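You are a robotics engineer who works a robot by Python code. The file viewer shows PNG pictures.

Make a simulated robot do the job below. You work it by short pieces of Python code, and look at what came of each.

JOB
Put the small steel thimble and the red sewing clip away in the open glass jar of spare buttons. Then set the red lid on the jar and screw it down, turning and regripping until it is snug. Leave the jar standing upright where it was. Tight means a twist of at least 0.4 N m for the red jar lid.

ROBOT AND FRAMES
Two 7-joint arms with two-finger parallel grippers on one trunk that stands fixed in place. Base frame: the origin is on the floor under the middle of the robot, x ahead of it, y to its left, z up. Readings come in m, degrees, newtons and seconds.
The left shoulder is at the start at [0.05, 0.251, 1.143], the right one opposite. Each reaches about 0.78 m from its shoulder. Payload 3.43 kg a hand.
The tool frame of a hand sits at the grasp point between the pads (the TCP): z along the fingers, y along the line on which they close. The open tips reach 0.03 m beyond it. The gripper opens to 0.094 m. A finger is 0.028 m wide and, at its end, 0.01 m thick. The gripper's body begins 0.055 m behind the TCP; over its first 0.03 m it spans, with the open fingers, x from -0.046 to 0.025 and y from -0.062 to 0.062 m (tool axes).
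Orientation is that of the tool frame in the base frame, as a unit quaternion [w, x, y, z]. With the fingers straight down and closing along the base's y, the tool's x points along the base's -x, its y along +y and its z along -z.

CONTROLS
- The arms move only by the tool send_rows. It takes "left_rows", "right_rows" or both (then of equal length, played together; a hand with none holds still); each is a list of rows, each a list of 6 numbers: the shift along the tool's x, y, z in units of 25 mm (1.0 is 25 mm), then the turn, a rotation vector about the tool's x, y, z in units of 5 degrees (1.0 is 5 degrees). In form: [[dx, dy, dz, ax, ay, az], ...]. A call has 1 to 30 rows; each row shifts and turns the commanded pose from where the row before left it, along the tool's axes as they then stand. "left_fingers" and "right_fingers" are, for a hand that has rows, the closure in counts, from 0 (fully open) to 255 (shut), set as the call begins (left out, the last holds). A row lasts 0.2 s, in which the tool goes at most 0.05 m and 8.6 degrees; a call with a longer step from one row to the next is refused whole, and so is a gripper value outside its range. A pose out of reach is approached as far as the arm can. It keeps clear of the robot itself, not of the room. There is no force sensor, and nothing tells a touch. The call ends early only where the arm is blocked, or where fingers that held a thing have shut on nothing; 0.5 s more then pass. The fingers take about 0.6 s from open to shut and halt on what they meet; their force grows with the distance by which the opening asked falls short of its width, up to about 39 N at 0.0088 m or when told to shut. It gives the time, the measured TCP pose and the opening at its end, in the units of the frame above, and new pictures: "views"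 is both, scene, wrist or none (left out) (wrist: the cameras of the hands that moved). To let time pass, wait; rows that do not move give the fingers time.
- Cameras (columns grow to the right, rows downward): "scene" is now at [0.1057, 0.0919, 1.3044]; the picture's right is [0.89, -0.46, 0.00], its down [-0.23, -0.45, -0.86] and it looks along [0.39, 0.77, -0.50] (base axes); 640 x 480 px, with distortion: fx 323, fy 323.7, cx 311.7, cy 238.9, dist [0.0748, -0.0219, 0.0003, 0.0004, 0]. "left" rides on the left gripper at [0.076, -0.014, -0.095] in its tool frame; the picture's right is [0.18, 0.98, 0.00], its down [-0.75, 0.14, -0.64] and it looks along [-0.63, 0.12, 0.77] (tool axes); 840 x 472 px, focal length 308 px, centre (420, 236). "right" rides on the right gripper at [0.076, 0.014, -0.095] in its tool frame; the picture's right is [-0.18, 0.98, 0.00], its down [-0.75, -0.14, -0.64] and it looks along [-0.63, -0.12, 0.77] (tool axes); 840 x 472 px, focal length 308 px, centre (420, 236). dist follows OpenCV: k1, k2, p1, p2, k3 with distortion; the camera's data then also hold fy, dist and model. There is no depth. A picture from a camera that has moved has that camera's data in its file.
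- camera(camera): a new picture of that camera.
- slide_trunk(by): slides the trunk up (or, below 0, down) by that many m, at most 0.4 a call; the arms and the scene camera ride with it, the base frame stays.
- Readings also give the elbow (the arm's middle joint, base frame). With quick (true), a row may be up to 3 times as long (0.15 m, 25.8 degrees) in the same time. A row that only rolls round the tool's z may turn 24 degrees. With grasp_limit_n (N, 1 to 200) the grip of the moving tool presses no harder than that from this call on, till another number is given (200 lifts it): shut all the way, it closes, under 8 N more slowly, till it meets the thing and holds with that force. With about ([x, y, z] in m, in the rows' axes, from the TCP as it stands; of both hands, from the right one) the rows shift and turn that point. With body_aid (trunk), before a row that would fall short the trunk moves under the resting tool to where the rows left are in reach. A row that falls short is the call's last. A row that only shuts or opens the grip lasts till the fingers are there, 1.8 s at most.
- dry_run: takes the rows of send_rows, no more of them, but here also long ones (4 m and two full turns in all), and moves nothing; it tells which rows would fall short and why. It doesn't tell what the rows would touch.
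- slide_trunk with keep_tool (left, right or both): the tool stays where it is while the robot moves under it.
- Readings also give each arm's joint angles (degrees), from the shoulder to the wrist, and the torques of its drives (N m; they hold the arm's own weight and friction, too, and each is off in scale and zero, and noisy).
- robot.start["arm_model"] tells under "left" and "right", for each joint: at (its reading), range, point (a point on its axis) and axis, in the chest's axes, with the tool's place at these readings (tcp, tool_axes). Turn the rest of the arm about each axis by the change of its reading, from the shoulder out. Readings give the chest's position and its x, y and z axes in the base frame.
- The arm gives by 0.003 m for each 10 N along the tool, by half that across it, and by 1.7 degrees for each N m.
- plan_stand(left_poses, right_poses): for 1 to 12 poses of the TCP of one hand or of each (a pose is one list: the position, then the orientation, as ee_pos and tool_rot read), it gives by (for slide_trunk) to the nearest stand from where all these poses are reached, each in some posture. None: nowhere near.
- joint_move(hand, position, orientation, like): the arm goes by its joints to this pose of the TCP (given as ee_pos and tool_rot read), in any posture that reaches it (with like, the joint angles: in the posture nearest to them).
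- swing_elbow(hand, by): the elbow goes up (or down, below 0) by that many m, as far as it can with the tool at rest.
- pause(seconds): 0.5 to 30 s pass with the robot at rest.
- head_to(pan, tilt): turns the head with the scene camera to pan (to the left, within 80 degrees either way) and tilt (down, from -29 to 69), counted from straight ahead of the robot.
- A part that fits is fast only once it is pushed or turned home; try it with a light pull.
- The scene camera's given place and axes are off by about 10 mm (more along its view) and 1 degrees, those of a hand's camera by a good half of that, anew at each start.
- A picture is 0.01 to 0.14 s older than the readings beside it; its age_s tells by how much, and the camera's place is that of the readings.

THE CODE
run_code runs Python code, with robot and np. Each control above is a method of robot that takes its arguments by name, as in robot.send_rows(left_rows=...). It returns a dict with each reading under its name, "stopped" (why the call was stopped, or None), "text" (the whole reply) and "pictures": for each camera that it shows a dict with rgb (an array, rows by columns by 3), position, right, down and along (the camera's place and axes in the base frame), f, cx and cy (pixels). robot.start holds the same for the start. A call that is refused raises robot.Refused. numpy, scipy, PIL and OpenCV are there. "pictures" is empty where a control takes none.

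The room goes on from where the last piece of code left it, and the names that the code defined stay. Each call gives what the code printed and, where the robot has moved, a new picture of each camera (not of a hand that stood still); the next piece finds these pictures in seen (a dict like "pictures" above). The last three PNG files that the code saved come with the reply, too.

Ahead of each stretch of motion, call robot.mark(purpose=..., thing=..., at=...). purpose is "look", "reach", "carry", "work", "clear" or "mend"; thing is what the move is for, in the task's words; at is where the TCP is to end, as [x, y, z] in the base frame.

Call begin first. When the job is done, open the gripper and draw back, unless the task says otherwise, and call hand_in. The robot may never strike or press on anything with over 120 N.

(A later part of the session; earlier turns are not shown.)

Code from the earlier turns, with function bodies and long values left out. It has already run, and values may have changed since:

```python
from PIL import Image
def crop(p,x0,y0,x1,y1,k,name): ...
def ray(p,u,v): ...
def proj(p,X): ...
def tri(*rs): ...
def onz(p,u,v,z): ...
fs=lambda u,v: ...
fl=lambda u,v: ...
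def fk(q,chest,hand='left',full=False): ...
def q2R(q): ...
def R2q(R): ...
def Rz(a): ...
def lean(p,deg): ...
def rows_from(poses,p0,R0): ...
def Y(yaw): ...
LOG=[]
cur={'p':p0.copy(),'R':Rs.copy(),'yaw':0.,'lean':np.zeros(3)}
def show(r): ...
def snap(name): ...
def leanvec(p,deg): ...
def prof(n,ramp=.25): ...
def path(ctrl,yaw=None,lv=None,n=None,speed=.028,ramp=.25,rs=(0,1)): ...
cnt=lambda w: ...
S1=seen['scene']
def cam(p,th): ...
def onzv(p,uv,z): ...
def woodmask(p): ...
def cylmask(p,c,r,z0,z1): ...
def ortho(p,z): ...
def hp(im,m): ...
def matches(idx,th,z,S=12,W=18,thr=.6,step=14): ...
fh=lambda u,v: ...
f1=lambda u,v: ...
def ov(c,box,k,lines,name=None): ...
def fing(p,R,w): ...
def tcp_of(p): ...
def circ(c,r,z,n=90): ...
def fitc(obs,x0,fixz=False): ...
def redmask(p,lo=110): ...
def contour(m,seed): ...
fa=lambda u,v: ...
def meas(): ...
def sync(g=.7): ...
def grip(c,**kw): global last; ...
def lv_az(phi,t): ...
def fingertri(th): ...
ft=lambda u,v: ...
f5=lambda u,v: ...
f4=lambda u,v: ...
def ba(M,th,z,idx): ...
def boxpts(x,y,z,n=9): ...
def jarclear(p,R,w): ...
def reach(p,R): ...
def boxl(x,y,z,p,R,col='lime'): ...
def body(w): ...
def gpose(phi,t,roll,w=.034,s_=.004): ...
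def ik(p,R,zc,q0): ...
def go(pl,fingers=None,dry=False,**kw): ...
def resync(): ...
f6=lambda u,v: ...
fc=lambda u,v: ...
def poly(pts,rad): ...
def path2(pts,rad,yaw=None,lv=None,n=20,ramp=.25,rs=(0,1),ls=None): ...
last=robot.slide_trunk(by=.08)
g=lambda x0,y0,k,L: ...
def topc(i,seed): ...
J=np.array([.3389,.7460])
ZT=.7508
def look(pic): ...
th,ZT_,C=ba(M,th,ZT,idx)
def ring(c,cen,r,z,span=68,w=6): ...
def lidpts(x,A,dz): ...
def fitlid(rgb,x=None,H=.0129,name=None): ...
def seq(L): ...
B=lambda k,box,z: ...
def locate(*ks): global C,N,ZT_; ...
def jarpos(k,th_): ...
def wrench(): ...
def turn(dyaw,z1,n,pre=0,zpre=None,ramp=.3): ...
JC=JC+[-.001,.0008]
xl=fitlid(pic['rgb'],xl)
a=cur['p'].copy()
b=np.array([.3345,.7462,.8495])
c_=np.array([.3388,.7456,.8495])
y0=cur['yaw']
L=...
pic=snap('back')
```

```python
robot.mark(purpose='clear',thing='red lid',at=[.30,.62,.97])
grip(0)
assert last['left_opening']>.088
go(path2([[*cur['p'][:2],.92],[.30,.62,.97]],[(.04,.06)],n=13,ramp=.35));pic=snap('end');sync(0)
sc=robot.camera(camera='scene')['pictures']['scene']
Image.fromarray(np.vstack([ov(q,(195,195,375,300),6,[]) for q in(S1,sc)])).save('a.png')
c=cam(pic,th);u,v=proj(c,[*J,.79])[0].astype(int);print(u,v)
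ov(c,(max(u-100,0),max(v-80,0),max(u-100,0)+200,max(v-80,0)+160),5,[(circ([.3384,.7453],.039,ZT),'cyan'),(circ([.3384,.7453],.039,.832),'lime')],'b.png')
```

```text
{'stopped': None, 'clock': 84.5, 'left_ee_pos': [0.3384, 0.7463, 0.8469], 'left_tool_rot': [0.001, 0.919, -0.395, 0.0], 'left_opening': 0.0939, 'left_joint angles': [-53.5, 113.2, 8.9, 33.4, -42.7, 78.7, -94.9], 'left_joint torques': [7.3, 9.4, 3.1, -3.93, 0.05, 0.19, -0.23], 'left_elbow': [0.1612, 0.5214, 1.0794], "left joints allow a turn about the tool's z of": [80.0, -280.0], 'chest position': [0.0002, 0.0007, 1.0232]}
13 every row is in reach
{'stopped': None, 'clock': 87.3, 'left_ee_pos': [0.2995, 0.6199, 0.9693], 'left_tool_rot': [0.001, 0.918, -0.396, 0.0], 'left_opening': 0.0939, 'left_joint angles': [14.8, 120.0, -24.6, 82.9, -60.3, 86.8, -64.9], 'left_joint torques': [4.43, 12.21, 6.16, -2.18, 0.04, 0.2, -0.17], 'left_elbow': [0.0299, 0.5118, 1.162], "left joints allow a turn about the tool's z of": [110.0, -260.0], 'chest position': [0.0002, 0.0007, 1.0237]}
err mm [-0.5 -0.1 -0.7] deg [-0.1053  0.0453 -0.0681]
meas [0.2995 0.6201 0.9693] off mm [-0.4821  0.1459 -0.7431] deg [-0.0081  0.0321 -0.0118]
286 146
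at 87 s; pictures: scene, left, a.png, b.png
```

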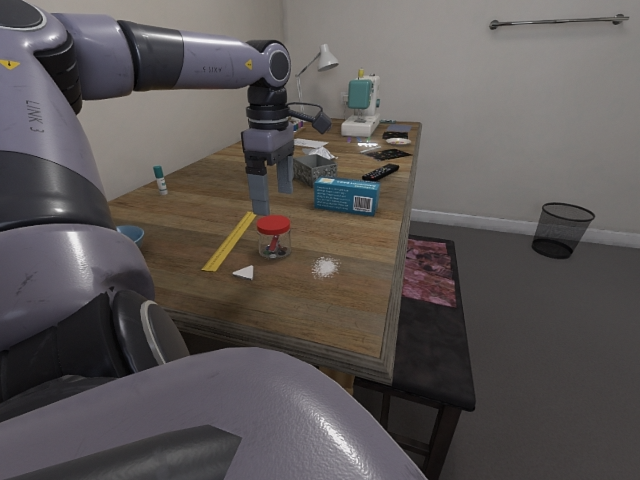

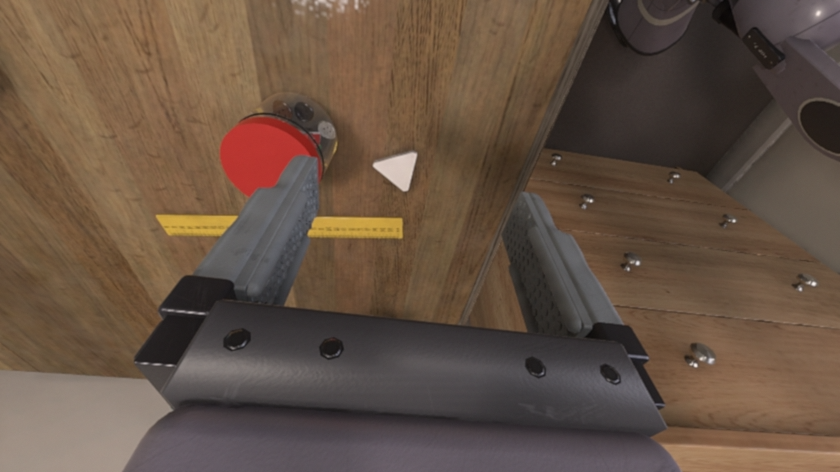

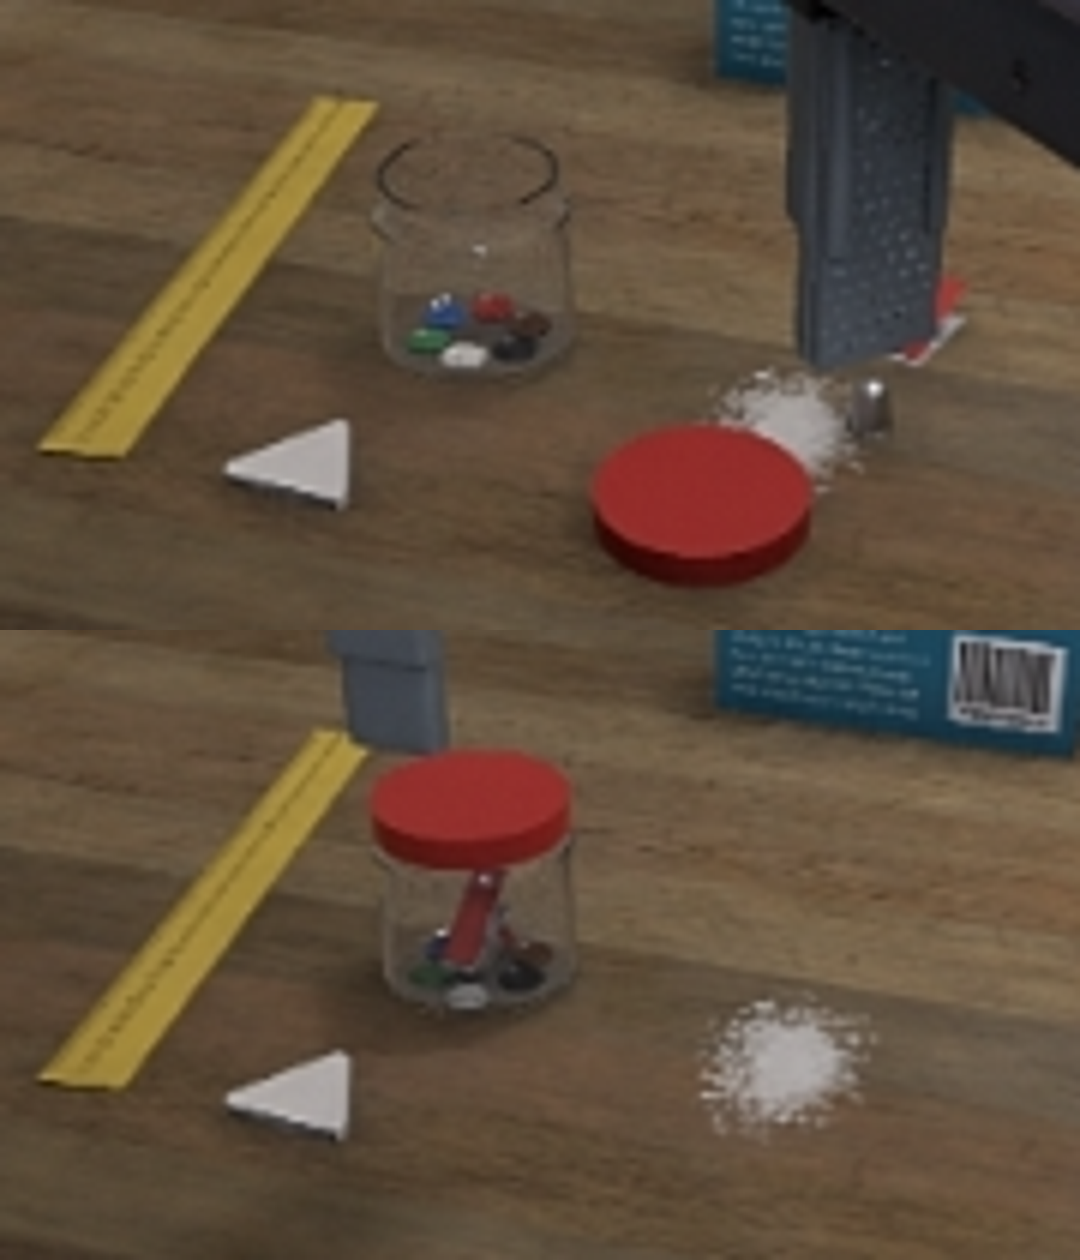

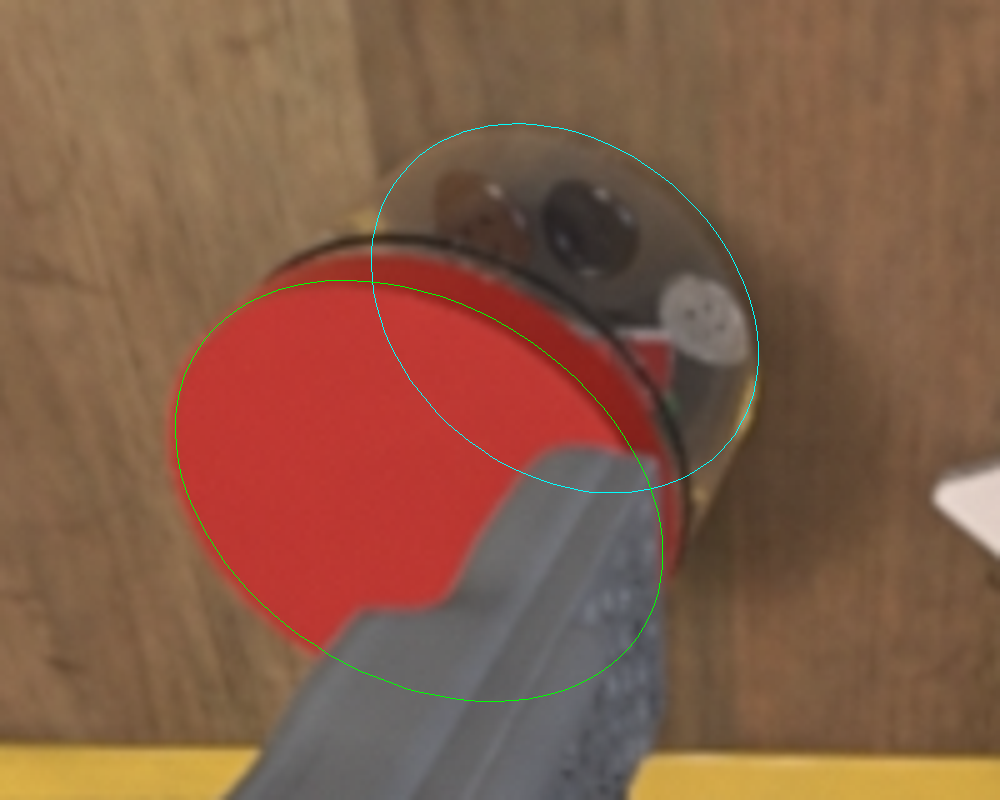

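Request:
hand_in()

```text
Handed in.
```

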